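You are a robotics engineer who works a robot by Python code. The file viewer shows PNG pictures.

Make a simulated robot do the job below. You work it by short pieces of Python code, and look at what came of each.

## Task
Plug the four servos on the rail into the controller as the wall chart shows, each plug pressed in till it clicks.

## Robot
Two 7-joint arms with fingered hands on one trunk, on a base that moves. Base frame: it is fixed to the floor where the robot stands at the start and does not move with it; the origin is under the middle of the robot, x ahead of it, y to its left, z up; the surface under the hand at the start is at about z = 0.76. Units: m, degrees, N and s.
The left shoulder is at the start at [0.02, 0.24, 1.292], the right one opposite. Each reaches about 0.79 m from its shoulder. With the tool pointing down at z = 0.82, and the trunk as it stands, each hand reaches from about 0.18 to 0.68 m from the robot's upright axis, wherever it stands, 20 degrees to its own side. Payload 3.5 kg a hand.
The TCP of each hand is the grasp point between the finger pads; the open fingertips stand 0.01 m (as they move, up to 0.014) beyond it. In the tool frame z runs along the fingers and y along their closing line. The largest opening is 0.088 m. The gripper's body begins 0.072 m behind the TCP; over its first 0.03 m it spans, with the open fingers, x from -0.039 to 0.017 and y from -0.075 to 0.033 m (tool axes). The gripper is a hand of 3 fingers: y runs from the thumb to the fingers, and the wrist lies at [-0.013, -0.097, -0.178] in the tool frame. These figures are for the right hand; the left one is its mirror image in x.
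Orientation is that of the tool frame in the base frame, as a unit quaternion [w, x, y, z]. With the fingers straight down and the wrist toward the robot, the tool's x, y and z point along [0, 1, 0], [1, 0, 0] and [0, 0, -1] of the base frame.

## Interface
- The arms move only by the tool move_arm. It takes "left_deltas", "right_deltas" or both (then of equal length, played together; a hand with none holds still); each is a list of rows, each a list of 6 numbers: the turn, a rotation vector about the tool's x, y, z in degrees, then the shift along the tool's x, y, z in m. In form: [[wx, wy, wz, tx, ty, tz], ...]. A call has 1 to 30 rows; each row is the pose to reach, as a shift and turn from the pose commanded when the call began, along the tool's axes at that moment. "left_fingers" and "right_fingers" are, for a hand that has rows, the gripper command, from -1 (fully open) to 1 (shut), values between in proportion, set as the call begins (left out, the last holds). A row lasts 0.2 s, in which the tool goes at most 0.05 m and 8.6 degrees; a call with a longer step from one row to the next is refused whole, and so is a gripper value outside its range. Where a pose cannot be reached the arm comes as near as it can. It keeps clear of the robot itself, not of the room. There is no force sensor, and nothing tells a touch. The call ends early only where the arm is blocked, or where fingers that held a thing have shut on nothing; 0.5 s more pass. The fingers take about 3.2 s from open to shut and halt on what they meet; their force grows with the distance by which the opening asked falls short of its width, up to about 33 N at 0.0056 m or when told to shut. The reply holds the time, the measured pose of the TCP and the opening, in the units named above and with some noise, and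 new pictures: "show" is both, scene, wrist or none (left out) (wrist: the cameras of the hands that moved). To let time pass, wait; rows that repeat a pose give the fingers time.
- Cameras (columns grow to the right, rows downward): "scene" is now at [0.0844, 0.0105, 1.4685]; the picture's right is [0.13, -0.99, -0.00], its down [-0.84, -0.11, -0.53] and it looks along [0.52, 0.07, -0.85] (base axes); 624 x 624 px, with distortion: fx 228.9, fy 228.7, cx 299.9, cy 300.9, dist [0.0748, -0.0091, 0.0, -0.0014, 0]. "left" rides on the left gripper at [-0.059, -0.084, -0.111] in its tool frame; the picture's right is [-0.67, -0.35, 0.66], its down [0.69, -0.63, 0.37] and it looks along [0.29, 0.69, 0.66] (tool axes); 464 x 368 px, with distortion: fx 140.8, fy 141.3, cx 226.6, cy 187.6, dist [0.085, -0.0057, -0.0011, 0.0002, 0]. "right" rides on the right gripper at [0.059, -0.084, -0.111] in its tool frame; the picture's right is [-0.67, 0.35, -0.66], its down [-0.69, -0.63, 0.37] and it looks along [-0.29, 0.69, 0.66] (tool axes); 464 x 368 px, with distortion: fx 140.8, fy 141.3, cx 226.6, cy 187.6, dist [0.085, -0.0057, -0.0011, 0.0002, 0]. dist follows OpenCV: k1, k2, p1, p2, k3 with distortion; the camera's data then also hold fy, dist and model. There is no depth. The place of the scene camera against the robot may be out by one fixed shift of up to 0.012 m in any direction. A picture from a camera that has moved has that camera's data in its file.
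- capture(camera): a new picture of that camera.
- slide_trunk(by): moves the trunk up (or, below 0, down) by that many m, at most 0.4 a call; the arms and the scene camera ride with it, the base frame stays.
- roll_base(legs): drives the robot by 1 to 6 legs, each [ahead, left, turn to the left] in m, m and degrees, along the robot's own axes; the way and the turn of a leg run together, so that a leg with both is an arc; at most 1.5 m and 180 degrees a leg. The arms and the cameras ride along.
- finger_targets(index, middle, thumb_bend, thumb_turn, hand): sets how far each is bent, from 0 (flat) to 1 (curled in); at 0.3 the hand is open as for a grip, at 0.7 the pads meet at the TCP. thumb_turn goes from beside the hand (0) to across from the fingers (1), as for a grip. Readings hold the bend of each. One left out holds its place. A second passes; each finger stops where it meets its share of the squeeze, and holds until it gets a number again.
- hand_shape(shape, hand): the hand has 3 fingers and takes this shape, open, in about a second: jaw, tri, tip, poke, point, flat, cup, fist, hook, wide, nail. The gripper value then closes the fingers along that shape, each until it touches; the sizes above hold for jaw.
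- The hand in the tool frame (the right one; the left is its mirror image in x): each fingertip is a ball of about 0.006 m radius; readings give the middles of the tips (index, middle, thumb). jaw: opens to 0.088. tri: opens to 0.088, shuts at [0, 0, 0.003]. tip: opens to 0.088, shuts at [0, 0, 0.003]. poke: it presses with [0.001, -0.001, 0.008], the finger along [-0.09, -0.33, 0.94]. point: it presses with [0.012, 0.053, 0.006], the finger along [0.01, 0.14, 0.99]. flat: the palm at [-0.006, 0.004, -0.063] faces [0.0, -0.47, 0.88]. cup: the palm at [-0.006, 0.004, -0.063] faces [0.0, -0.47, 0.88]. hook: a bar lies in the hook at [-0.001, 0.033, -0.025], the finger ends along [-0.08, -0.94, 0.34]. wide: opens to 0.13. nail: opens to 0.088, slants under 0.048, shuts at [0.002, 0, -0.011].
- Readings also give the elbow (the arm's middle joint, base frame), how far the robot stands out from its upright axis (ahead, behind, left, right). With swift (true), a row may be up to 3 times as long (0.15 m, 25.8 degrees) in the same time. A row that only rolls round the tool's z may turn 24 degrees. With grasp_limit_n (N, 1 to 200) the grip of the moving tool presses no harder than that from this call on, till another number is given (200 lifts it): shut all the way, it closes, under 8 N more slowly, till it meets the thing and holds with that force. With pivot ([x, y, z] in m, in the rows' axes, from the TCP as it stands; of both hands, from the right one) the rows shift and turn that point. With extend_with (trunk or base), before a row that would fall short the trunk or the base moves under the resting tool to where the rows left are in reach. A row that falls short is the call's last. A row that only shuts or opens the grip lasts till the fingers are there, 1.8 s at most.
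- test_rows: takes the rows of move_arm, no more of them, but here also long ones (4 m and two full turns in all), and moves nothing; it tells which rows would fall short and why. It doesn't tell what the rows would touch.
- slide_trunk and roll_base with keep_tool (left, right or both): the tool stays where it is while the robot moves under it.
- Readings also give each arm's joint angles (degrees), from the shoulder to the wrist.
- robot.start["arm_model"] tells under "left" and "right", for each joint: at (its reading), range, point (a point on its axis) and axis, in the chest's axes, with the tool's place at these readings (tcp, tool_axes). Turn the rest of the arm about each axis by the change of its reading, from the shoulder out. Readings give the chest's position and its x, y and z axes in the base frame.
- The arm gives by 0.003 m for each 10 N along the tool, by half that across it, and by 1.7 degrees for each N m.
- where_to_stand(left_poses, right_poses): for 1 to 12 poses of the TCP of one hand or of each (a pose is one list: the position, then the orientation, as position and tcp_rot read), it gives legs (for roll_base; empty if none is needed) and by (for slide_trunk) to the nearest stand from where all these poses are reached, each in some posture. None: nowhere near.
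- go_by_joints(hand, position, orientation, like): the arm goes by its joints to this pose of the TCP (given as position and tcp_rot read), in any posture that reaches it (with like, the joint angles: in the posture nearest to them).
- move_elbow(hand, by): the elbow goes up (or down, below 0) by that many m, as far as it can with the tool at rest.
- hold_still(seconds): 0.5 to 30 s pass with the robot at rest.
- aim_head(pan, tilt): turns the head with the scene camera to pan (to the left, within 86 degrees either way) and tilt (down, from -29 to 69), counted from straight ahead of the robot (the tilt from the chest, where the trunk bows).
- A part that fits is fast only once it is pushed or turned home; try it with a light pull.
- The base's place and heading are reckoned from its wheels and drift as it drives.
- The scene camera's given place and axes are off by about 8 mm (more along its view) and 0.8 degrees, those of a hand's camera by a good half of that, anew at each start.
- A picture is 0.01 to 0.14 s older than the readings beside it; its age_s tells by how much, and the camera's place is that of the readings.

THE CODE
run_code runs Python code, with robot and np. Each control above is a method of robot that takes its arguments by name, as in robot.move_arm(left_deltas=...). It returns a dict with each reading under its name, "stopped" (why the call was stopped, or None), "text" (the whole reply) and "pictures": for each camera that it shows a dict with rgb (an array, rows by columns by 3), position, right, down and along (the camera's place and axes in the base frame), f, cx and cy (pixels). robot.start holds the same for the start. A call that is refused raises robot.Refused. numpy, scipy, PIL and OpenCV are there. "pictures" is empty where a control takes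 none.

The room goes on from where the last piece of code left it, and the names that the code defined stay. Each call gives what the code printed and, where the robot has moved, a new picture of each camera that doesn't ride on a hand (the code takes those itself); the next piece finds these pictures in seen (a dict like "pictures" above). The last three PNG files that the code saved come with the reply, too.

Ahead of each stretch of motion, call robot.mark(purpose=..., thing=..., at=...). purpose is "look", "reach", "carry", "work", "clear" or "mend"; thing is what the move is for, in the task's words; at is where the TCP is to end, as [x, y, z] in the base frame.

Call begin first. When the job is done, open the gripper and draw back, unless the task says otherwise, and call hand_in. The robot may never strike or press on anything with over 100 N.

Request:
begin()

```text
The code runs in /workdir/runs/start0.
clock: 0.0
left_position: [0.3553, 0.1924, 1.0532]
left_tcp_rot: [0.0, 0.707, 0.707, -0.001]
left_finger_gap: 0.0878
left_shape: jaw
left_bend: [0.3, 0.3, 0.3, 0.97]
left_fingertips: [[-0.0049, 0.0487, 0.002], [0.0092, 0.0494, 0.0025], [0.0001, -0.05, 0.0009]]
left_joint angles: [10.2, -5.5, -3.6, 141.7, 52.3, -149.2, 60.7]
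left_elbow: [0.091, 0.204, 0.9988]
right_position: [0.4602, -0.1892, 1.025]
right_tcp_rot: [-0.001, 0.707, 0.708, -0.001]
right_finger_gap: 0.0873
right_shape: jaw
right_bend: [0.3, 0.3, 0.3, 0.97]
right_fingertips: [[0.0044, 0.0492, 0.0024], [-0.0091, 0.0496, 0.0034], [0.0002, -0.0497, 0.0006]]
right_joint angles: [20.9, 1.7, -1.8, 118.2, 41.7, -124.5, 50.9]
right_elbow: [0.1479, -0.2394, 1.0158]
trunk travel left (down, up): [-0.366, 0.089]
robot x, y, heading: [-0.0029, -0.0041, 0.2]
stands out: [0.524, 0.23, 0.301, 0.3]
chest position: [-0.0212, -0.0, 1.2905]
chest axes: [[0.9997, 0.0, -0.0237], [0.0, 1.0, 0.0001], [0.0237, -0.0001, 0.9997]]
head pan, tilt: [7.4, 57.0]
at 0 s; pictures: scene
```

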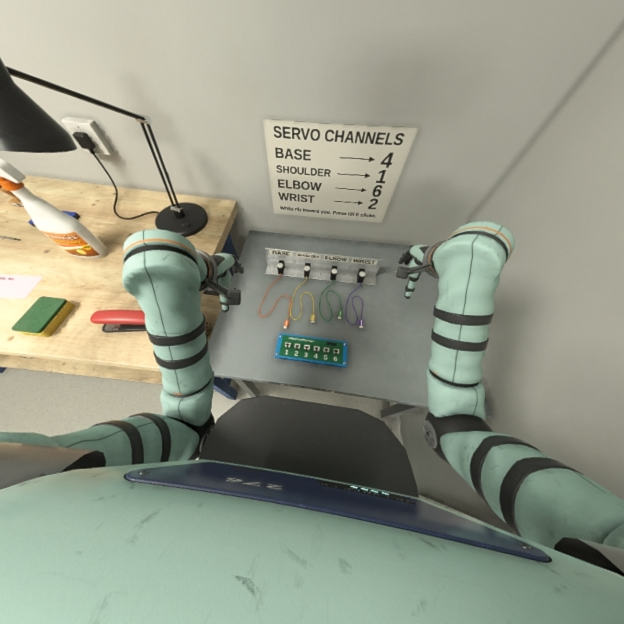

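```python
import cv2, json
from PIL import Image
print({k:(v if k not in('pictures','text') else '') for k,v in robot.start.items()})
p=robot.capture(camera='scene')['pictures']['scene']
print({k:v for k,v in p.items() if k!='rgb'})
def save(a,name,s=1,box=None):
    if box: a=a[box[1]:box[3],box[0]:box[2]]
    a=cv2.resize(np.ascontiguousarray(a),None,fx=s,fy=s,interpolation=cv2.INTER_CUBIC)
    Image.fromarray(a).save(name)
save(p['rgb'],'a.png',7,(245,235,395,385))
l=robot.capture(camera='left')['pictures']['left'];r=robot.capture(camera='right')['pictures']['right']
save(l['rgb'],'l.png',2);save(r['rgb'],'r.png',2)
```

```text
{'stopped': None, 'text': '', 'clock': 0.0, 'left_position': [0.3553, 0.1924, 1.0532], 'left_tcp_rot': [0.0, 0.707, 0.707, -0.001], 'left_finger_gap': 0.0878, 'left_shape': 'jaw', 'left_bend': [0.3, 0.3, 0.3, 0.97], 'left_fingertips': [[-0.0049, 0.0487, 0.002], [0.0092, 0.0494, 0.0025], [0.0001, -0.05, 0.0009]], 'left_joint angles': [10.2, -5.5, -3.6, 141.7, 52.3, -149.2, 60.7], 'left_elbow': [0.091, 0.204, 0.9988], 'right_position': [0.4602, -0.1892, 1.025], 'right_tcp_rot': [-0.001, 0.707, 0.708, -0.001], 'right_finger_gap': 0.0873, 'right_shape': 'jaw', 'right_bend': [0.3, 0.3, 0.3, 0.97], 'right_fingertips': [[0.0044, 0.0492, 0.0024], [-0.0091, 0.0496, 0.0034], [0.0002, -0.0497, 0.0006]], 'right_joint angles': [20.9, 1.7, -1.8, 118.2, 41.7, -124.5, 50.9], 'right_elbow': [0.1479, -0.2394, 1.0158], 'trunk travel left (down, up)': [-0.366, 0.089], 'robot x, y, heading': [-0.0029, -0.0041, 0.2], 'stands out': [0.524, 0.23, 0.301, 0.3], 'chest position': [-0.0212, -0.0, 1.2905], 'chest axes': [[0.9997, 0.0, -0.0237], [0.0, 1.0, 0.0001], [0.0237, -0.0001, 0.9997]], 'head pan, tilt': [7.4, 57.0], 'pictures': '', 'arm_model': {'left': {'at': [10.21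, -5.46, -3.58, 141.72, 52.27, -149.2, 60.71], 'range': [[-66.0, 170.0], [-23.0, 147.0], [-147.0, 147.0], [2.0, 144.0], [-164.0, 164.0], [-164.0, 164.0], [-172.0, 172.0]], 'point': [[0.0382, 0.1731, 0.0011], [0.0417, 0.2404, 0.0014], [0.0566, 0.2314, -0.0872], [0.1197, 0.2071, -0.289], [0.1883, 0.2034, -0.2221], [0.2809, 0.2048, -0.0512], [0.315, 0.2049, -0.0943]], 'axis': [[0.0004, -0.9554, -0.2954], [0.9839, -0.0524, 0.1708], [-0.165, 0.0995, 0.9813], [-0.1297, -0.9884, 0.0784], [-0.4763, -0.0072, -0.8793], [-0.9026, -0.4237, -0.0765], [-0.6206, -0.0001, 0.7841]], 'slides': [False, False, False, False, False, False, False], 'tcp': [0.382, 0.1922, -0.2266], 'tool_axes': [[-0.0001, 1.0, 0.0001], [0.9997, 0.0001, 0.0237], [0.0237, 0.0001, -0.9997]]}, 'right': {'at': [20.9, 1.69, -1.82, 118.17, 41.66, -124.52, 50.91], 'range': [[-66.0, 170.0], [-23.0, 147.0], [-147.0, 147.0], [2.0, 144.0], [-164.0, 164.0], [-164.0, 164.0], [-172.0, 172.0]], 'point': [[0.0382, -0.1729, 0.0012], [0.0453, -0.2399, 0.0024], [0.0765, -0.2409, -0.0823], [0.1761, -0.2392, -0.2703], [0.2577, -0.2261, -0.2216], [0.3854, -0.2017, -0.0772], [0.4195, -0.2017, -0.1203]], 'axis': [[-0.0004, -0.9553, 0.2956], [-0.9337, -0.1054, -0.3421], [0.345, -0.0109, -0.9385], [0.1249, -0.9905, 0.0574], [0.6572, 0.1259, 0.7431], [0.8373, -0.5461, 0.025], [0.6206, -0.0003, -0.7841]], 'slides': [False, False, False, False, False, False, False], 'tcp': [0.4865, -0.189, -0.2526], 'tool_axes': [[0.0002, 1.0, -0.0002], [0.9997, -0.0002, 0.0238], [0.0238, -0.0002, -0.9997]]}}}
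{'position': array([0.0844, 0.0105, 1.4685]), 'right': array([ 0.1286, -0.9917, -0.0031]), 'down': array([-0.844 , -0.1078, -0.5254]), 'along': array([ 0.5207,  0.0702, -0.8508]), 'f': 228.9, 'cx': 299.9, 'cy': 300.9, 'fy': 228.7, 'dist': array([ 0.0748, -0.0091,  0.    , -0.0014,  0.    ]), 'model': 'radial', 'age_s': 0.032}
at 0 s; pictures: a.png, l.png, r.png
```

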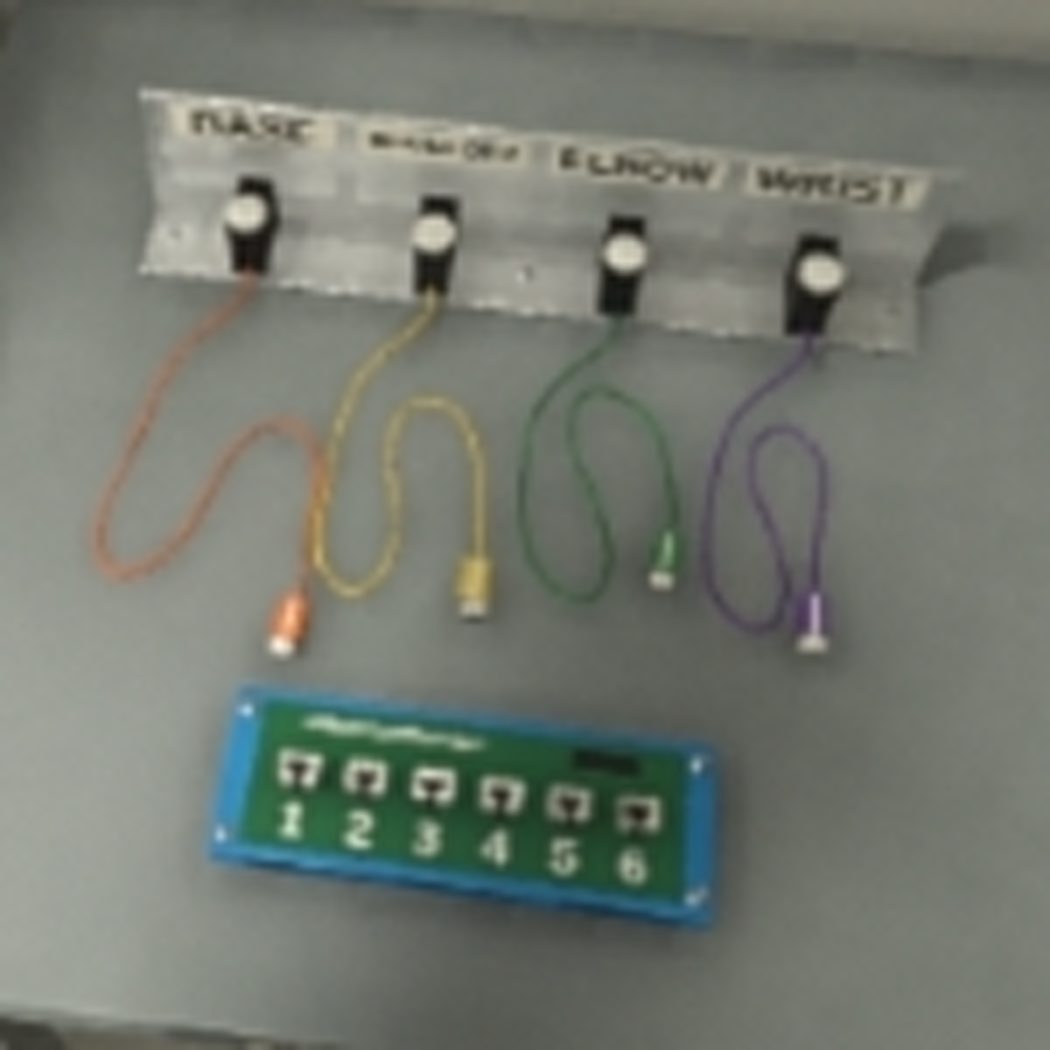

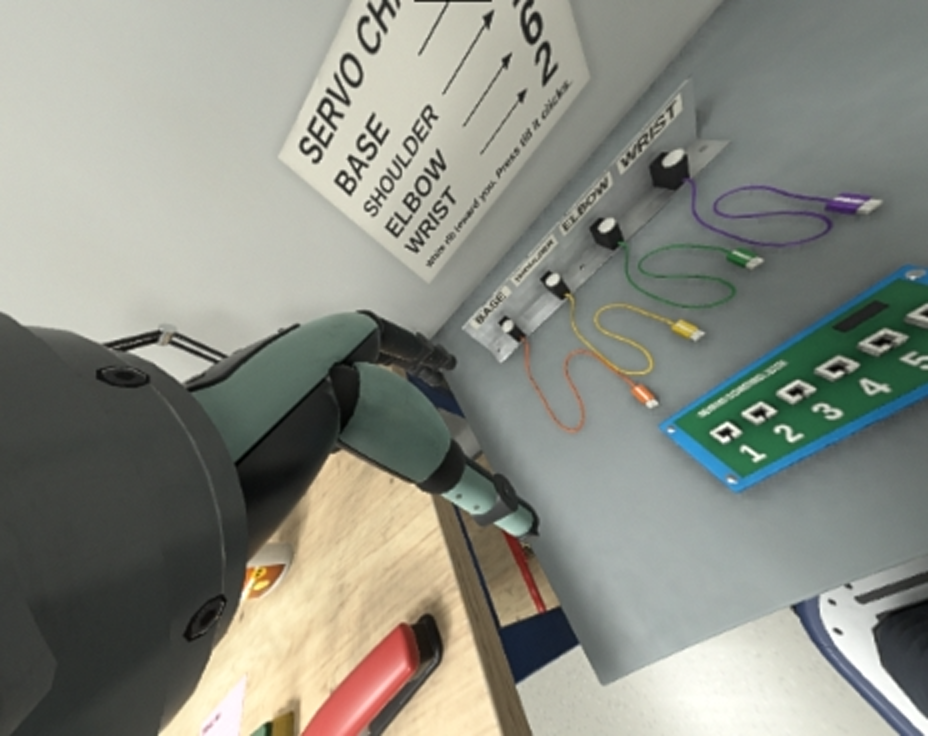

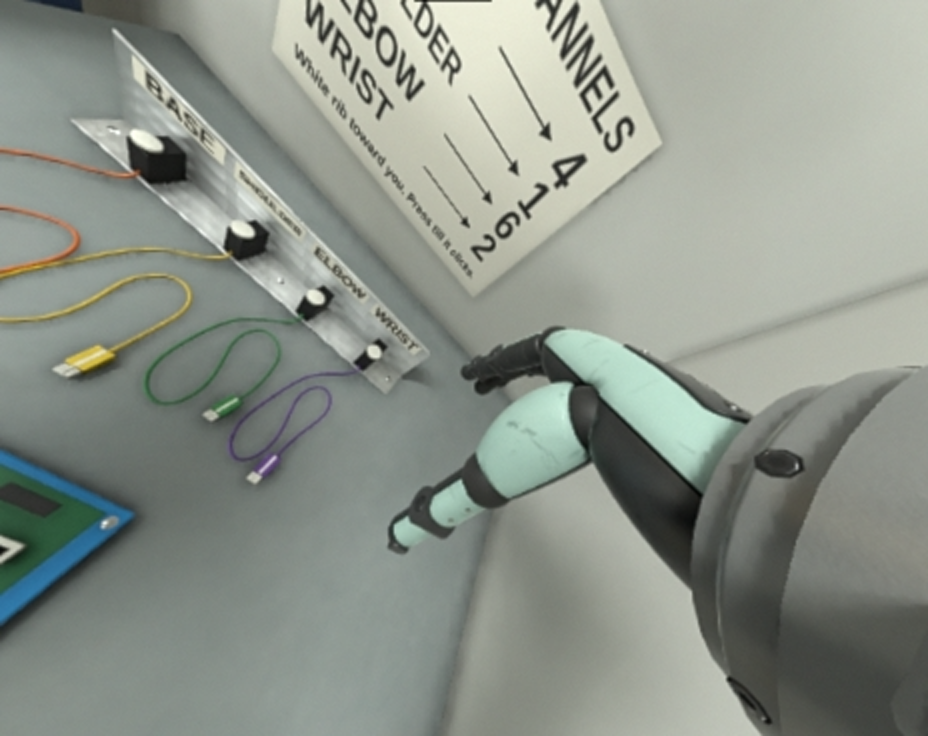

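```python
def cap(cam,n=6):
    ps=[robot.capture(camera=cam)['pictures'][cam] for i in range(n)]
    q=dict(ps[-1]); q['rgb']=np.clip(np.mean([x['rgb'].astype(float) for x in ps],0)+.5,0,255).astype(np.uint8)
    for k in('position','right','down','along'): q[k]=np.mean([x[k] for x in ps],0)
    return q
S0=cap('scene');L0=cap('left');R0=cap('right')
save(L0['rgb'],'l.png',7,(300,80,464,250));save(R0['rgb'],'r.png',7,(0,140,170,300))
save(S0['rgb'],'a.png',12,(270,295,375,375))
for q in (L0,R0): print({k:v for k,v in q.items() if k!='rgb'})
```

```text
{'position': array([0.2724, 0.1321, 1.1664]), 'right': array([-0.3499, -0.6692, -0.6556]), 'down': array([-0.6288,  0.6866, -0.3651]), 'along': array([ 0.6944,  0.2846, -0.661 ]), 'f': 140.8, 'cx': 226.6, 'cy': 187.6, 'fy': 141.3, 'dist': array([ 0.085 , -0.0057, -0.0011,  0.0002,  0.    ]), 'model': 'radial', 'age_s': 0.035}
{'position': array([ 0.3766, -0.1304,  1.1364]), 'right': array([ 0.3482, -0.67  ,  0.6556]), 'down': array([-0.6296, -0.6853, -0.366 ]), 'along': array([ 0.6945, -0.2853, -0.6604]), 'f': 140.8, 'cx': 226.6, 'cy': 187.6, 'fy': 141.3, 'dist': array([ 0.085 , -0.0057, -0.0011,  0.0002,  0.    ]), 'model': 'radial', 'age_s': 0.036}
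at 0 s; pictures: l.png, r.png, a.png
```

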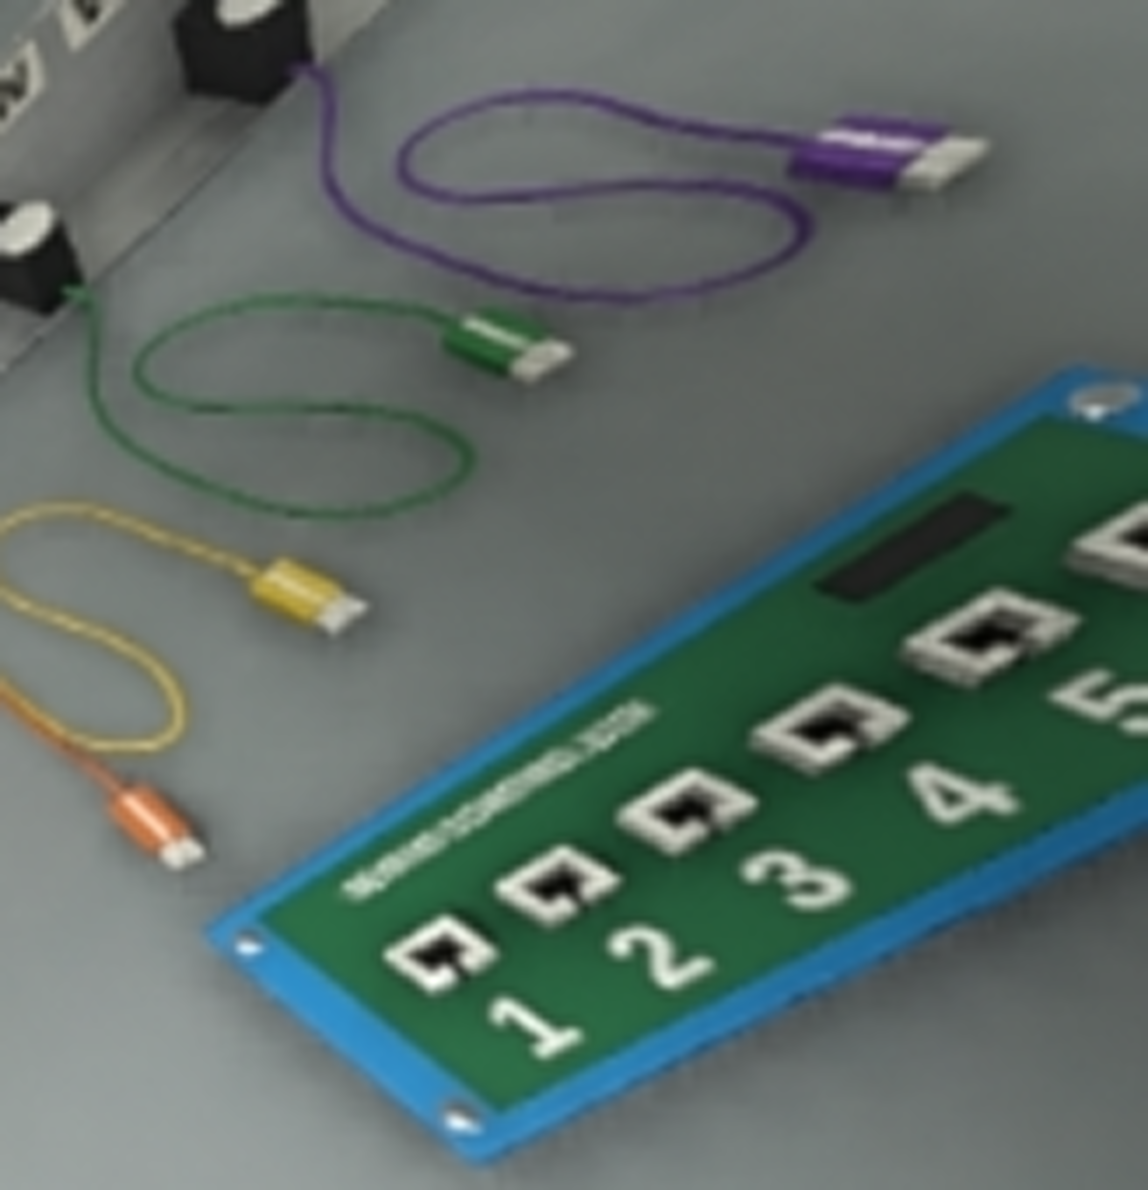

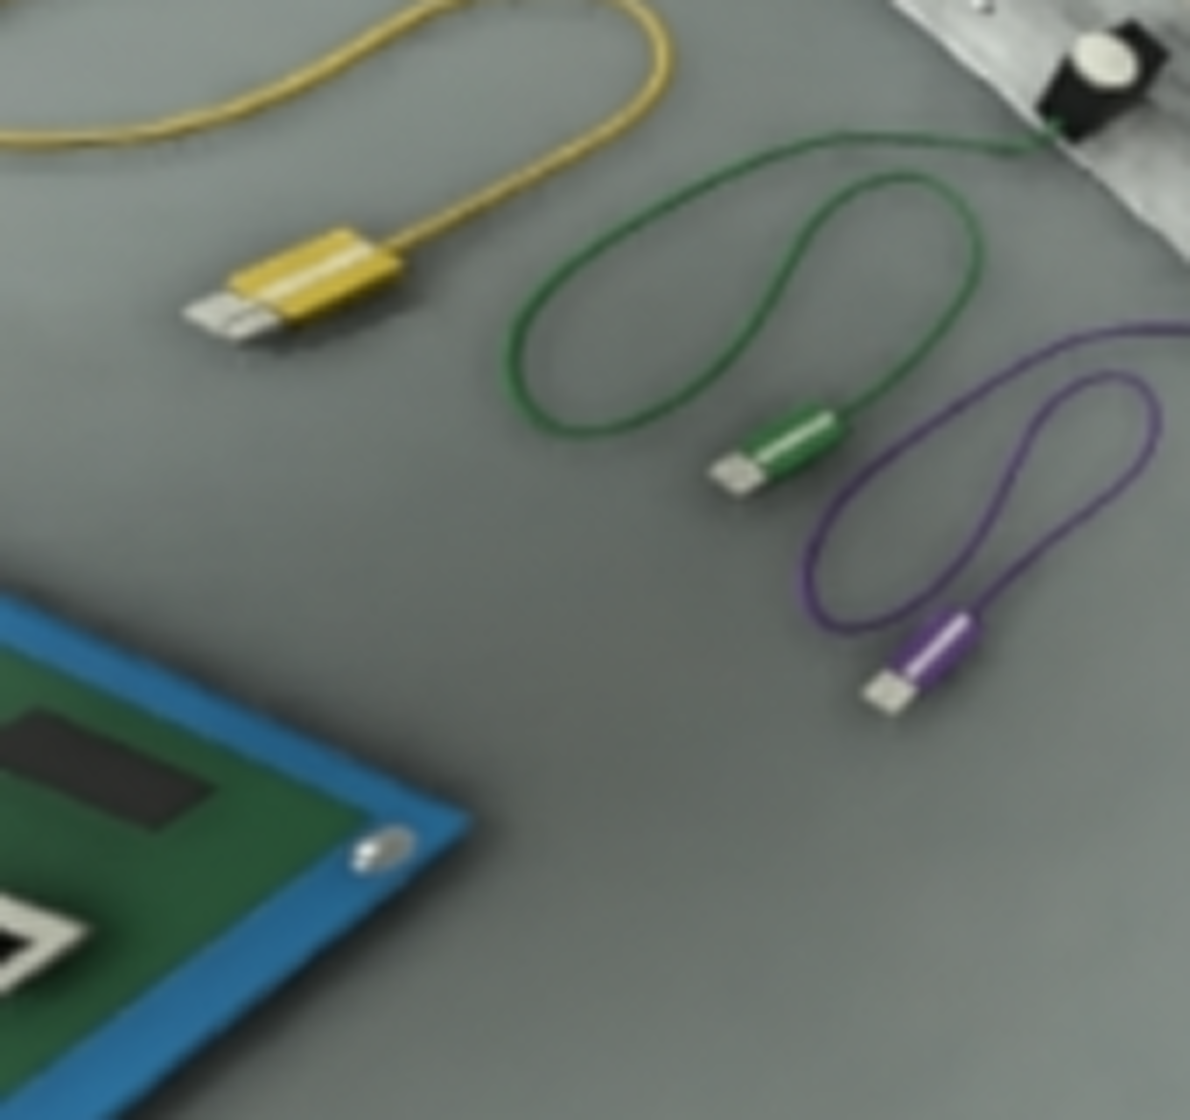

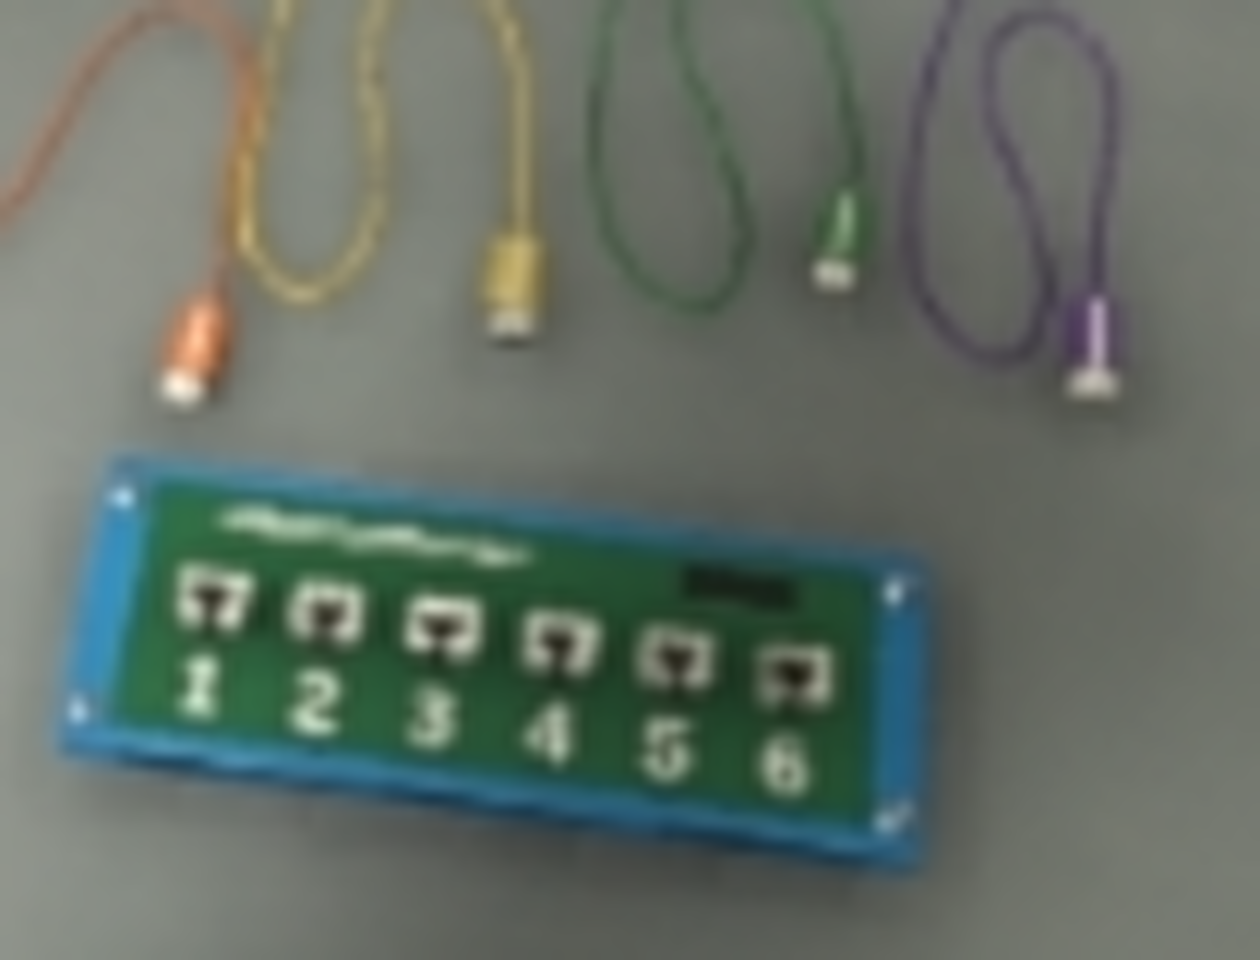

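```python
from scipy.spatial.transform import Rotation as Rot
from scipy.optimize import least_squares
np.set_printoptions(precision=4,suppress=True,linewidth=160)
def camR(p):
    M=np.array([p['right'],p['down'],p['along']]).T
    u,s,vt=np.linalg.svd(M); return u@vt
def Km(p): return np.array([[p['f'],0,p['cx']],[0,p['fy'],p['cy']],[0,0,1.]])
def proj(p,X):
    X=np.asarray(X,float); sh=X.shape[:-1]
    c=(X.reshape(-1,3)-p['position'])@camR(p)
    x=c[:,0]/c[:,2];y=c[:,1]/c[:,2];k1,k2,p1,p2,k3=p['dist'];r2=x*x+y*y
    g=1+k1*r2+k2*r2**2
    xd=x*g+2*p1*x*y+p2*(r2+2*x*x);yd=y*g+p1*(r2+2*y*y)+2*p2*x*y
    uv=np.stack([p['f']*xd+p['cx'],p['fy']*yd+p['cy']],-1)
    uv[(c[:,2]<=0)|(r2>8)]=-1000
    return uv.reshape(sh+(2,))
def ray(p,uv):
    n=cv2.undistortPointsIter(np.array([[uv]],float),Km(p),np.array(p['dist'],float),None,None,(3,100,1e-10))[0,0]
    d=camR(p)@np.array([n[0],n[1],1]);return d/np.linalg.norm(d)
def onz(p,uv,z):
    d=ray(p,uv);return p['position']+d*(z-p['position'][2])/d[2]
def tri(obs):
    A=np.zeros((3,3));b=np.zeros(3)
    for p,uv in obs:
        d=ray(p,uv);M=np.eye(3)-np.outer(d,d);A+=M;b+=M@p['position']
    X=np.linalg.solve(A,b)
    return X,[np.round(proj(p,X)-uv,1) for p,uv in obs]
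def z2(uv,s,o): return ((uv[0]+.5)/s-.5+o[0],(uv[1]+.5)/s-.5+o[1])
fl=lambda *u:(L0,z2(u,7,(300,80)));fr=lambda *u:(R0,z2(u,7,(0,140)));fs=lambda *u:(S0,z2(u,12,(270,295)))
pts={'ynose':[fl(342,610),fr(232,312),fs(511,322)],'gnose':[fl(543,357),fr(738,472),fs(833,272)],'pnose':[fl(945,160),fr(889,692),fs(1093,383)],
'screwFR':[fl(1103,400),fr(384,850),fs(897,590)],'screwFL':[fl(249,941),fs(122,495)],'screwNL':[fl(460,1117),fs(80,711)],'onose':[fl(182,851),fs(183,386)],
's1':[fl(441,954),fs(212,598)],'s2':[fl(558,884),fs(326,614)],'s4':[fl(830,724),fs(561,645)],'s5':[fl(992,633),fs(678,660)]}
for k,o in pts.items():
    print(k,*tri(o)); 
    if len(o)==3: print('   LR',*tri(o[:2]))
def ortho(p,x0,x1,y0,y1,z,res=0.0004):
    xs=np.arange(x1,x0,-res);ys=np.arange(y1,y0,-res)
    G=np.stack(np.broadcast_arrays(xs[:,None],ys[None,:],z),-1)
    uv=proj(p,G).astype(np.float32)
    im=cv2.remap(p['rgb'],uv[...,0],uv[...,1],cv2.INTER_CUBIC)
    return im
```

```text
ynose [0.4438 0.0114 0.7651] [array([-1.3,  2. ]), array([-3.4,  0.9]), array([ 1.6, -1.2])]
   LR [0.445  0.0083 0.7699] [array([-0.7, -0.2]), array([-0.7,  0.7])]
gnose [ 0.4702 -0.0779  0.7671] [array([-1.3,  1.7]), array([-2.3,  0.9]), array([ 1.3, -1.1])]
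   LR [ 0.4714 -0.0799  0.7702] [array([-0.9, -0.1]), array([-0.5,  0.7])]
pnose [ 0.4456 -0.15    0.7659] [array([-1.5,  2. ]), array([-1.8,  1.5]), array([ 1. , -1.3])]
   LR [ 0.4469 -0.1507  0.7697] [array([-1.5,  0. ]), array([-0.5,  0.9])]
screwFR [ 0.3765 -0.0986  0.7684] [array([-2.6,  3.1]), array([-3.6,  2.3]), array([ 1.6, -1.5])]
   LR [ 0.3785 -0.1003  0.7739] [array([-2. , -0.1]), array([-1. ,  1.3])]
screwFL [0.3662 0.1094 0.7949] [array([1.1, 3.2]), array([ 1.3, -1.6])]
screwNL [0.312  0.1105 0.7794] [array([0.5, 4.1]), array([ 1.8, -1.5])]
onose [0.3979 0.1001 0.7953] [array([1. , 2.1]), array([ 0.8, -1.3])]
s1 [0.3407 0.0817 0.7938] [array([1.1, 3.2]), array([ 1.2, -1.5])]
s2 [0.3405 0.0522 0.7934] [array([1.5, 3.3]), array([ 1.1, -1.6])]
s4 [ 0.3413 -0.0081  0.7896] [array([2.2, 3.1]), array([ 0.9, -1.6])]
s5 [ 0.3412 -0.0379  0.789 ] [array([2.4, 3. ]), array([ 0.8, -1.5])]
at 0 s; pictures: none, as the robot has not moved
```

```python
def grid(im,x1,y1,res,step=0.02):
    im=im.copy();H,W=im.shape[:2]
    for x in np.arange(np.floor(x1/step)*step,x1-H*res,-step):
        r=int(round((x1-x)/res));cv2.line(im,(0,r),(12,r),(255,255,0),1);cv2.putText(im,'%.3f'%x,(14,r+4),0,0.4,(255,255,0),1)
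        for y in np.arange(np.floor(y1/step)*step,y1-W*res,-step):
            c=int(round((y1-y)/res));cv2.drawMarker(im,(c,r),(255,0,0),cv2.MARKER_CROSS,5,1)
    for y in np.arange(np.floor(y1/step)*step,y1-W*res,-step):
        c=int(round((y1-y)/res));cv2.putText(im,'%.3f'%y,(c-20,12),0,0.35,(255,255,0),1)
    return im
def so(p,name,x0,x1,y0,y1,z,res=0.0003,step=0.02): Image.fromarray(grid(ortho(p,x0,x1,y0,y1,z,res),x1,y1,res,step)).save(name)
so(L0,'l.png',.26,.62,-.2,.2,0.770,0.00033);so(R0,'r.png',.26,.62,-.2,.2,0.770,0.00033);so(S0,'a.png',.15,.8,-.45,.45,0.765,0.0007,0.05)
```

```text
at 0 s; pictures: l.png, r.png, a.png
```

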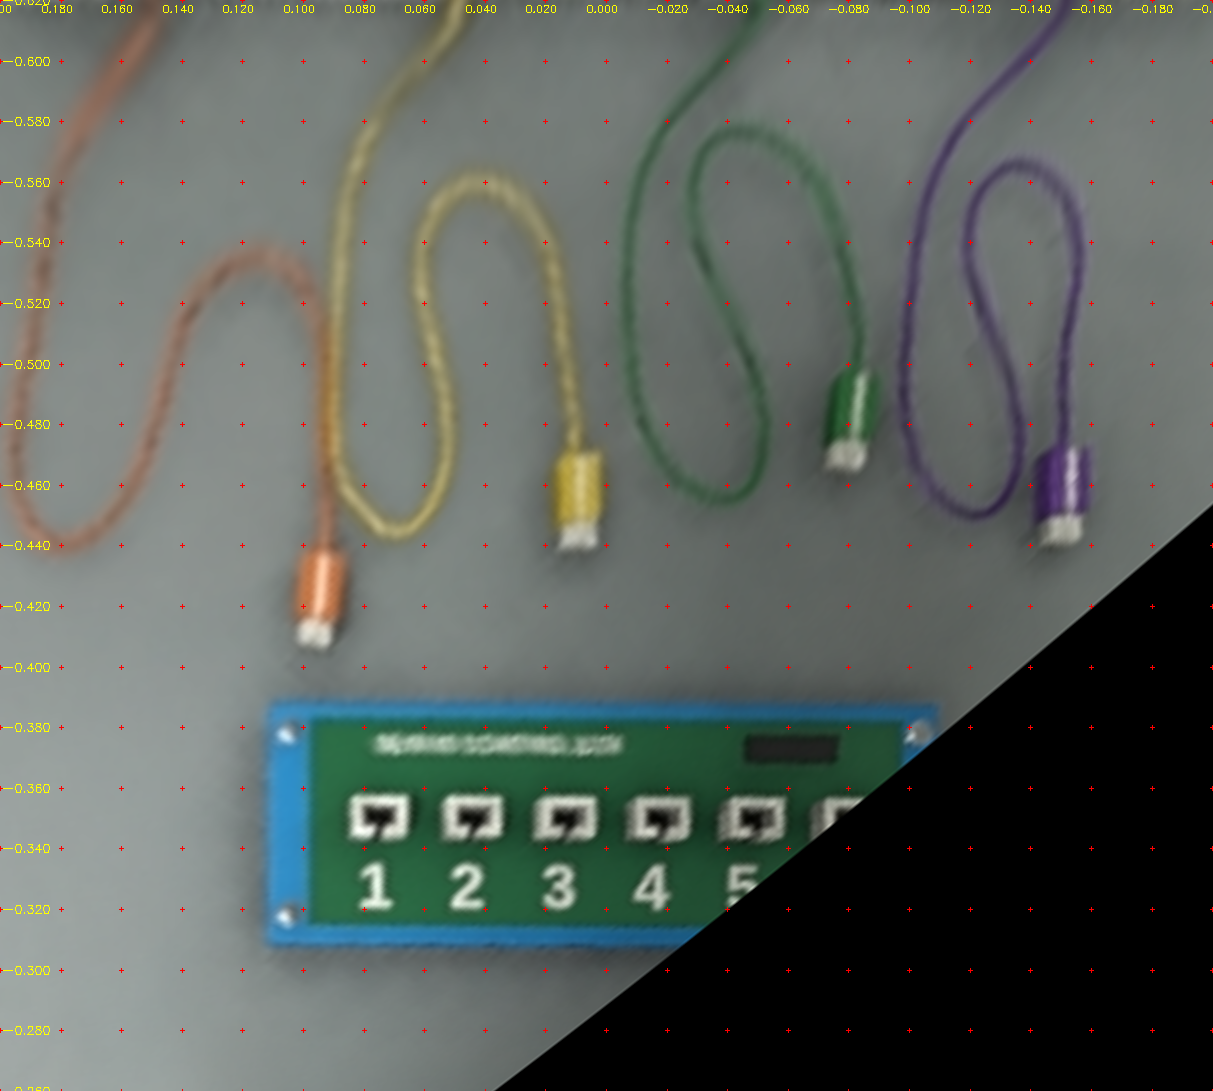

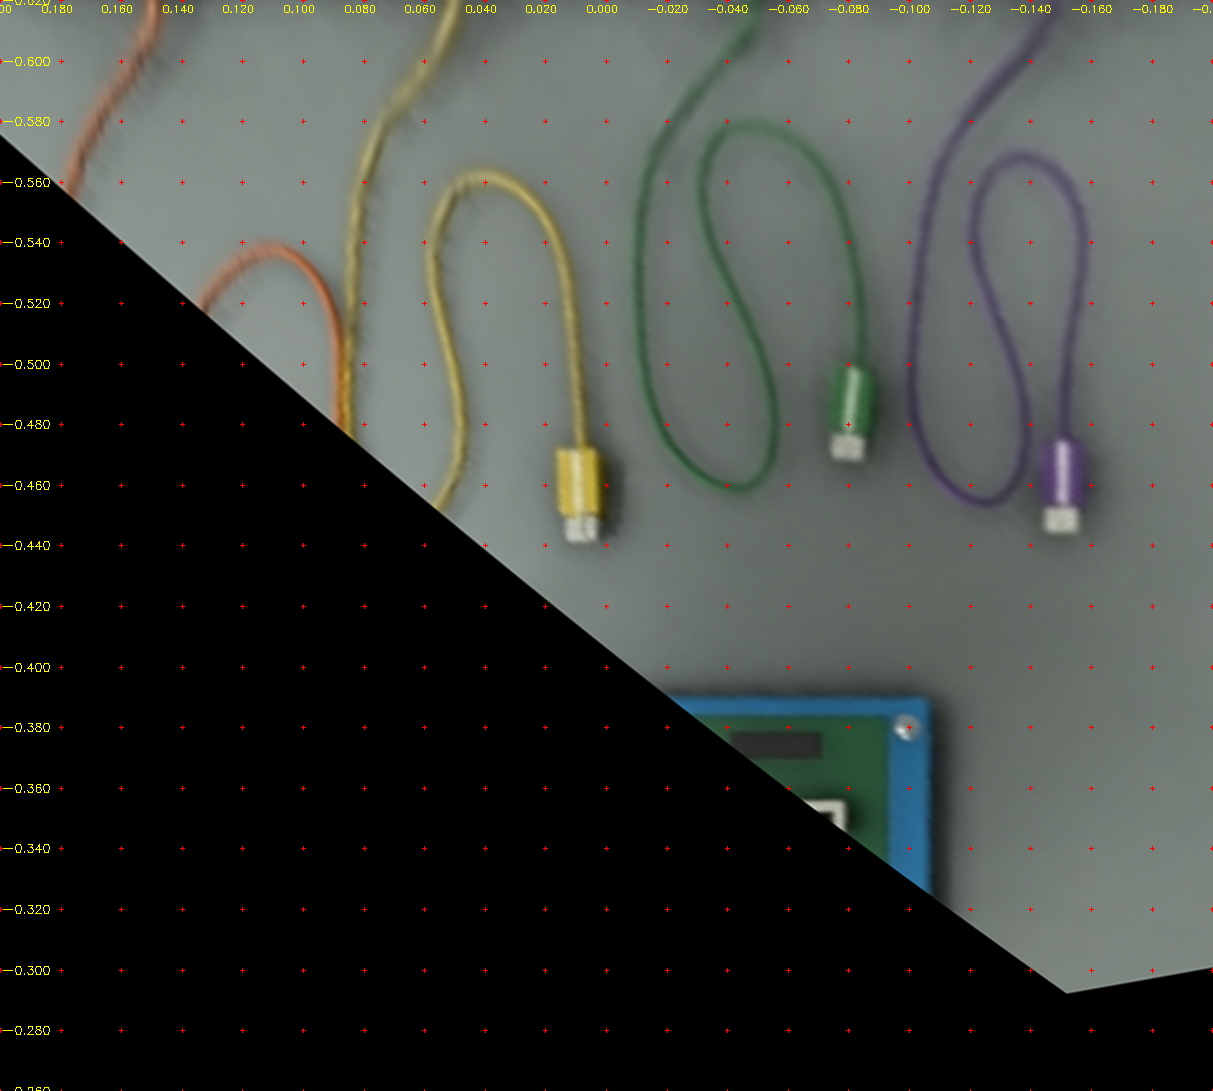

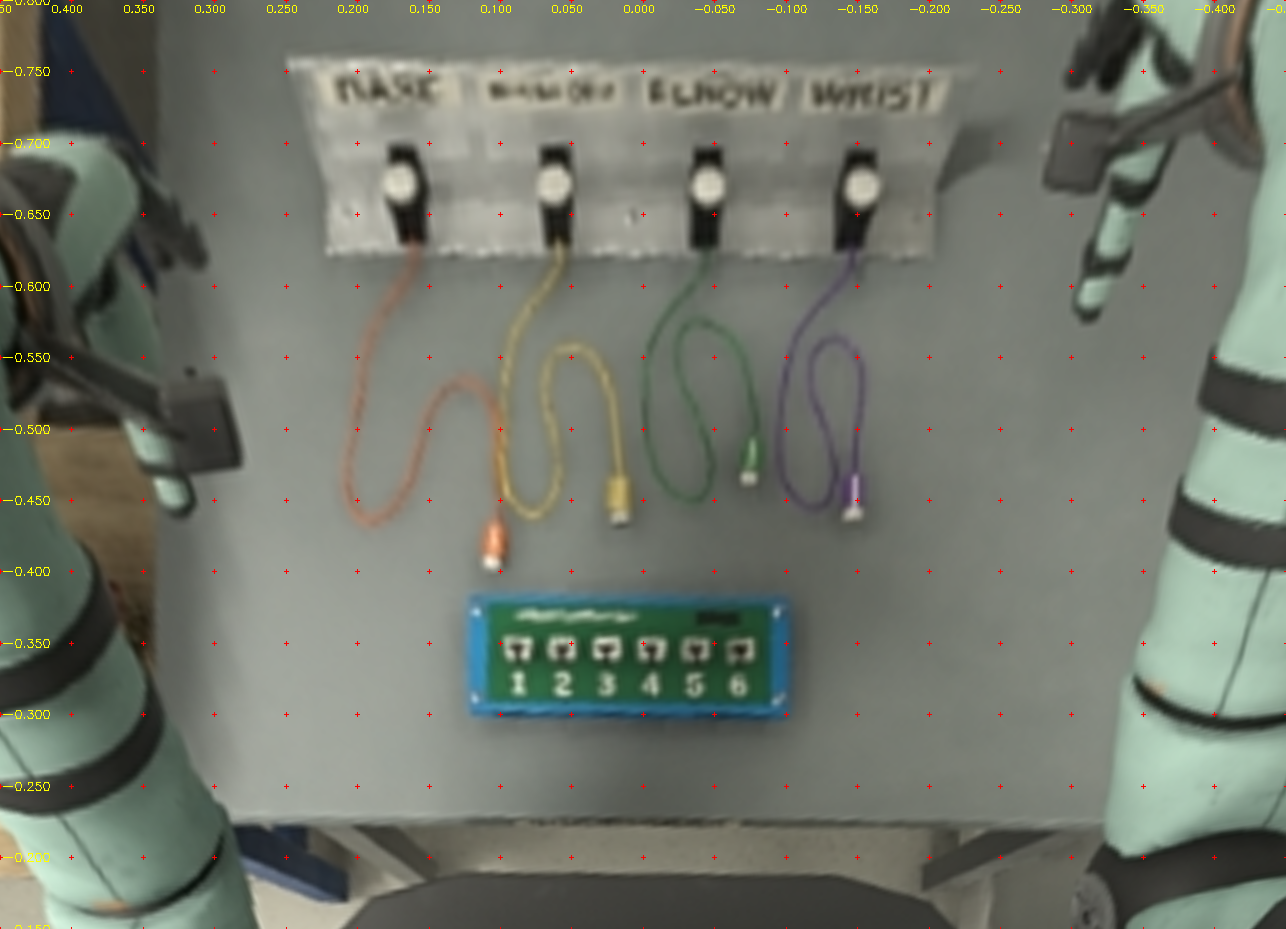

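```python
def Rq(q): return Rot.from_quat([q[1],q[2],q[3],q[0]]).as_matrix()
def qR(R): q=Rot.from_matrix(R).as_quat(); return [float(q[3]),float(q[0]),float(q[1]),float(q[2])]
def Rtool(sy,pitch,yaw=0):
    # pitch>0: fingers point ahead; sy: sign of tool y along base y
    a=np.radians(pitch);z=np.array([np.sin(a),0,-np.cos(a)]);y=np.array([0,sy,0.]);x=np.cross(y,z)
    return Rot.from_euler('z',yaw,degrees=True).as_matrix()@np.array([x,y,z]).T
plug={'o':(0.427,0.093),'y':(0.461,0.009),'g':(0.487,-0.081),'p':(0.463,-0.151)}
sock={i:(0.348,0.075-0.03*(i-1)) for i in range(1,7)}
tg={'o':4,'y':1,'g':6,'p':2}
for hand,sy in(('right',1),('right',-1),('left',-1),('left',1)):
  for al in (30,45):
    for names in (['o','y','g','p'],['g','p'] if hand=='right' else ['o','y']):
        poses=[]
        for n in names:
            poses.append([*plug[n],0.768]+qR(Rtool(sy,-al)))
            poses.append([*sock[tg[n]],0.795]+qR(Rtool(sy,90-al)))
        try:
            r=robot.where_to_stand(**{hand+'_poses':poses}); print(hand,sy,al,names,r['text'][:300].replace('\n',' | '))
        except robot.Refused as e: print(hand,sy,al,e)
```

```text
right 1 30 ['o', 'y', 'g', 'p'] legs: [[0.0, -0.15, 0.0], [0.0, 0.0, 30.0]] | by: -0.2
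right 1 30 ['g', 'p'] legs: [[0.0, -0.15, 0.0], [0.0, 0.0, 30.0]] | by: -0.2
right 1 45 ['o', 'y', 'g', 'p'] legs: [[0.0, -0.15, 0.0], [0.0, 0.0, 90.0]] | by: -0.1
right 1 45 ['g', 'p'] legs: [[0.0, -0.15, 0.0], [0.0, 0.0, 15.0]] | by: -0.2
right -1 30 ['o', 'y', 'g', 'p'] legs: [[0.0, 0.075, 0.0], [0.0, 0.0, 15.0]] | by: -0.2
right -1 30 ['g', 'p'] legs: [[0.0, 0.075, 0.0], [0.0, 0.0, 15.0]] | by: -0.2
right -1 45 ['o', 'y', 'g', 'p'] legs: [[0.0, 0.0, 90.0]] | by: -0.1
right -1 45 ['g', 'p'] legs: [[0.0, 0.0, 90.0]] | by: -0.1
left -1 30 ['o', 'y', 'g', 'p'] legs: [[0.0, 0.0, -90.0]] | by: -0.1
left -1 30 ['o', 'y'] legs: [[0.0, 0.0, -30.0]] | by: -0.1
left -1 45 ['o', 'y', 'g', 'p'] legs: [[0.0, 0.075, 0.0], [0.0, 0.0, -90.0]] | by: -0.1
left -1 45 ['o', 'y'] legs: [[0.075, -0.15, 0.0], [0.0, 0.0, -60.0]] | by: -0.3
left 1 30 ['o', 'y', 'g', 'p'] legs: [[0.0, 0.0, -90.0]] | by: -0.1
left 1 30 ['o', 'y'] legs: [[0.0, -0.075, 0.0], [0.0, 0.0, -15.0]] | by: -0.2
left 1 45 ['o', 'y', 'g', 'p'] legs: [[0.0, -0.075, 0.0], [0.0, 0.0, -90.0]] | by: -0.1
left 1 45 ['o', 'y'] legs: [[0.0, -0.075, 0.0], [0.0, 0.0, -15.0]] | by: -0.2
at 0 s; pictures: scene
```

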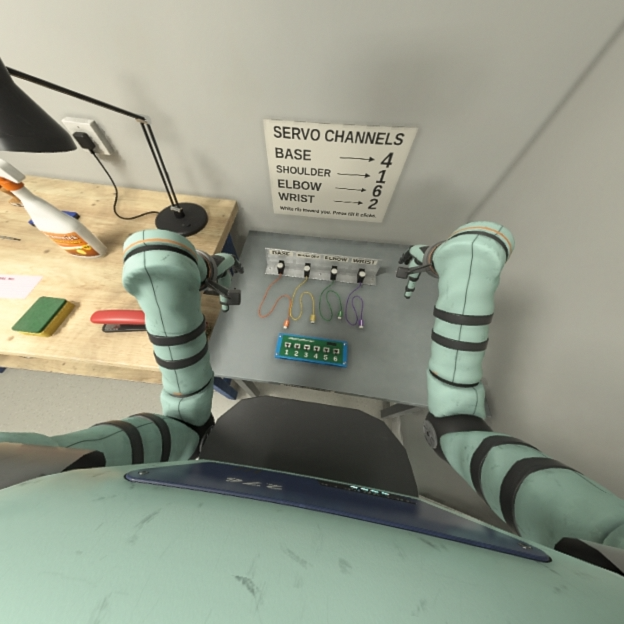

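```python
AM=robot.start['arm_model']
def rod(a,t):
    K=np.array([[0,-a[2],a[1]],[a[2],0,-a[0]],[-a[1],a[0],0]]);return np.eye(3)+np.sin(t)*K+(1-np.cos(t))*K@K
AMn={h:dict(at=np.array(m['at']),ax=np.array(m['axis'])/np.linalg.norm(m['axis'],axis=1)[:,None],pt=np.array(m['point']),rg=np.array(m['range']),tcp=np.array(m['tcp']),R=np.array(m['tool_axes']).T) for h,m in AM.items()}
def fk(h,q):
    m=AMn[h];R=np.eye(3);t=np.zeros(3);P=[];A=[]
    for i in range(7):
        P.append(R@m['pt'][i]+t);A.append(R@m['ax'][i])
        Ri=rod(m['ax'][i],np.radians(q[i]-m['at'][i]));ti=m['pt'][i]-Ri@m['pt'][i]
        t=R@ti+t;R=R@Ri
    return R@m['tcp']+t,R@m['R'],np.array(P),np.array(A)
def ik(h,p,R,q0,it=60,marg=3):
    q=np.array(q0,float);rg=AMn[h]['rg']
    for k in range(it):
        pp,RR,P,A=fk(h,q)
        e=np.r_[p-pp,0.2*Rot.from_matrix(R@RR.T).as_rotvec()]
        if np.linalg.norm(e)<3e-4: break
        J=np.r_[np.cross(A,pp-P).T,0.2*A.T]
        w=np.ones(7)
        for _ in range(2):
            Jw=J*w;dq=np.degrees(Jw.T@np.linalg.solve(Jw@Jw.T+1e-4*np.eye(6),e))
            hit=((q<=rg[:,0]+marg+1e-6)&(dq<0))|((q>=rg[:,1]-marg-1e-6)&(dq>0))
            if not hit.any():break
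            w[hit]=0
        dq*=min(1,20/max(abs(dq).max(),1e-9));q=np.clip(q+dq,rg[:,0]+marg,rg[:,1]-marg)
    return q,np.linalg.norm(e),P
q=AMn['right']['at'].copy()
for e in (2,10,20,30,45,60):
    q[3]=e;_,_,P,_=fk('right',q);print(e,np.linalg.norm(P[5]-P[1]))
print(AMn['right']['R'].T@(AMn['right']['pt'][5]-AMn['right']['tcp']),AMn['right']['R'].T@AMn['right']['ax'][6])
def delta(p0,R0_,p1,R1):
    return [*map(float,np.degrees(Rot.from_matrix(R0_.T@R1).as_rotvec())),*map(float,R0_.T@(np.array(p1)-p0))]
st=robot.start
for hand,sy in(('right',1),('right',-1)):
  p0=np.array(st[hand+'_position']);Ra=Rq(st[hand+'_tcp_rot'])
  for al in (15,30,45):
    for n in 'gp':
        r=robot.test_rows(**{hand+'_deltas':[delta(p0,Ra,[*plug[n],0.768],Rtool(sy,-al))]});print(hand,sy,al,n,r['text'][:500].replace('\n',' | '))
```

```text
2 0.587749538156378
10 0.5896400032581876
20 0.5879663445818415
30 0.5818209283320824
45 0.564330026206188
60 0.5371909935720212
[-0.0128 -0.0969 -0.1778] [-0.      0.6018  0.7987]
right 1 15 g right hand would fall short: row 1 (row 1: the arm is stretched; short by 0.031 m and 10.0 degrees; the last pose is in reach with the trunk moved by -0.15 m; with extend_with the robot looks for a place from which the rows are in reach) | right fingertips at the last pose, as now bent (base frame): [[0.482, -0.032, 0.769], [0.495, -0.031, 0.765], [0.487, -0.131, 0.769]]
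right 1 15 p right hand would fall short: row 1 (row 1: the arm is stretched; short by 0.013 m and 4.0 degrees; the last pose is in reach with the trunk moved by -0.1 m; with extend_with the robot looks for a place from which the rows are in reach) | right fingertips at the last pose, as now bent (base frame): [[0.458, -0.102, 0.769], [0.471, -0.101, 0.765], [0.462, -0.201, 0.769]]
right 1 30 g right hand would fall short: row 1 (row 1: the arm is stretched; short by 0.06 m and 20.0 degrees; the last pose is in reach with the trunk moved by -0.2 m; with extend_with the robot looks for a place from which the rows are in reach) | right fingertips at the last pose, as now bent (base frame): [[0.482, -0.032, 0.771], [0.493, -0.031, 0.763], [0.486, -0.131, 0.769]]
right 1 30 p right hand would fall short: row 1 (row 1: the arm is stretched; short by 0.044 m and 16.0 degrees; the last pose is in reach with the trunk moved by -0.15 m; with extend_with the robot looks for a place from which the rows are in reach) | right fingertips at the last pose, as now bent (base frame): [[0.458, -0.102, 0.771], [0.469, -0.101, 0.763], [0.462, -0.201, 0.769]]
right 1 45 g right hand would fall short: row 1 (row 1: the arm is stretched; short by 0.082 m and 29.0 degrees; the last pose is in reach with the trunk moved by -0.25 m; with extend_with the robot looks for a place from which the rows are in reach) | right fingertips at the last pose, as now bent (base frame): [[0.482, -0.032, 0.772], [0.491, -0.031, 0.762], [0.486, -0.131, 0.769]]
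right 1 45 p right hand would fall short: row 1 (row 1: the arm is stretched; short by 0.068 m and 26.0 degrees; the last pose is in reach with the trunk moved by -0.2 m; with extend_with the robot looks for a place from which the rows are in reach) | right fingertips at the last pose, as now bent (base frame): [[0.458, -0.102, 0.772], [0.467, -0.101, 0.761], [0.462, -0.201, 0.769]]
right -1 15 g right hand would fall short: row 1 (row 1: the arm is stretched; short by 0.051 m and 16.0 degrees; the last pose is in reach with the trunk moved by -0.2 m; with extend_with the robot looks for a place from which the rows are in reach) | right fingertips at the last pose, as now bent (base frame): [[0.491, -0.13, 0.767], [0.477, -0.131, 0.769], [0.487, -0.031, 0.769]]
right -1 15 p right hand would fall short: row 1 (row 1: the arm is stretched; short by 0.018 m and 6.0 degrees; the last pose is in reach with the trunk moved by -0.1 m; with extend_with the robot looks for a place from which the rows are in reach) | right fingertips at the last pose, as now bent (base frame): [[0.467, -0.2, 0.767], [0.453, -0.201, 0.769], [0.463, -0.101, 0.769]]
right -1 30 g right hand would fall short: row 1 (row 1: the arm is stretched; short by 0.075 m and 25.0 degrees; the last pose is in reach with the trunk moved by -0.25 m; with extend_with the robot looks for a place from which the rows are in reach) | right fingertips at the last pose, as now bent (base frame): [[0.49, -0.13, 0.766], [0.478, -0.131, 0.772], [0.486, -0.031, 0.769]]
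right -1 30 p right hand would fall short: row 1 (row 1: the arm is stretched; short by 0.047 m and 17.0 degrees; the last pose is in reach with the trunk moved by -0.15 m; with extend_with the robot looks for a place from which the rows are in reach) | right fingertips at the last pose, as now bent (base frame): [[0.466, -0.2, 0.766], [0.453, -0.201, 0.772], [0.462, -0.101, 0.769]]
right -1 45 g right hand would fall short: row 1 (row 1: the arm is stretched; short by 0.096 m and 34.0 degrees; the last pose is in reach with the trunk moved by -0.3 m; with extend_with the robot looks for a place from which the rows are in reach) | right fingertips at the last pose, as now bent (base frame): [[0.489, -0.13, 0.765], [0.478, -0.131, 0.774], [0.486, -0.031, 0.769]]
right -1 45 p right hand would fall short: row 1 (row 1: the arm is stretched; short by 0.071 m and 27.0 degrees; the last pose is in reach with the trunk moved by -0.2 m; with extend_with the robot looks for a place from which the rows are in reach) | right fingertips at the last pose, as now bent (base frame): [[0.465, -0.2, 0.765], [0.454, -0.201, 0.774], [0.462, -0.101, 0.769]]
at 0 s; pictures: scene
```

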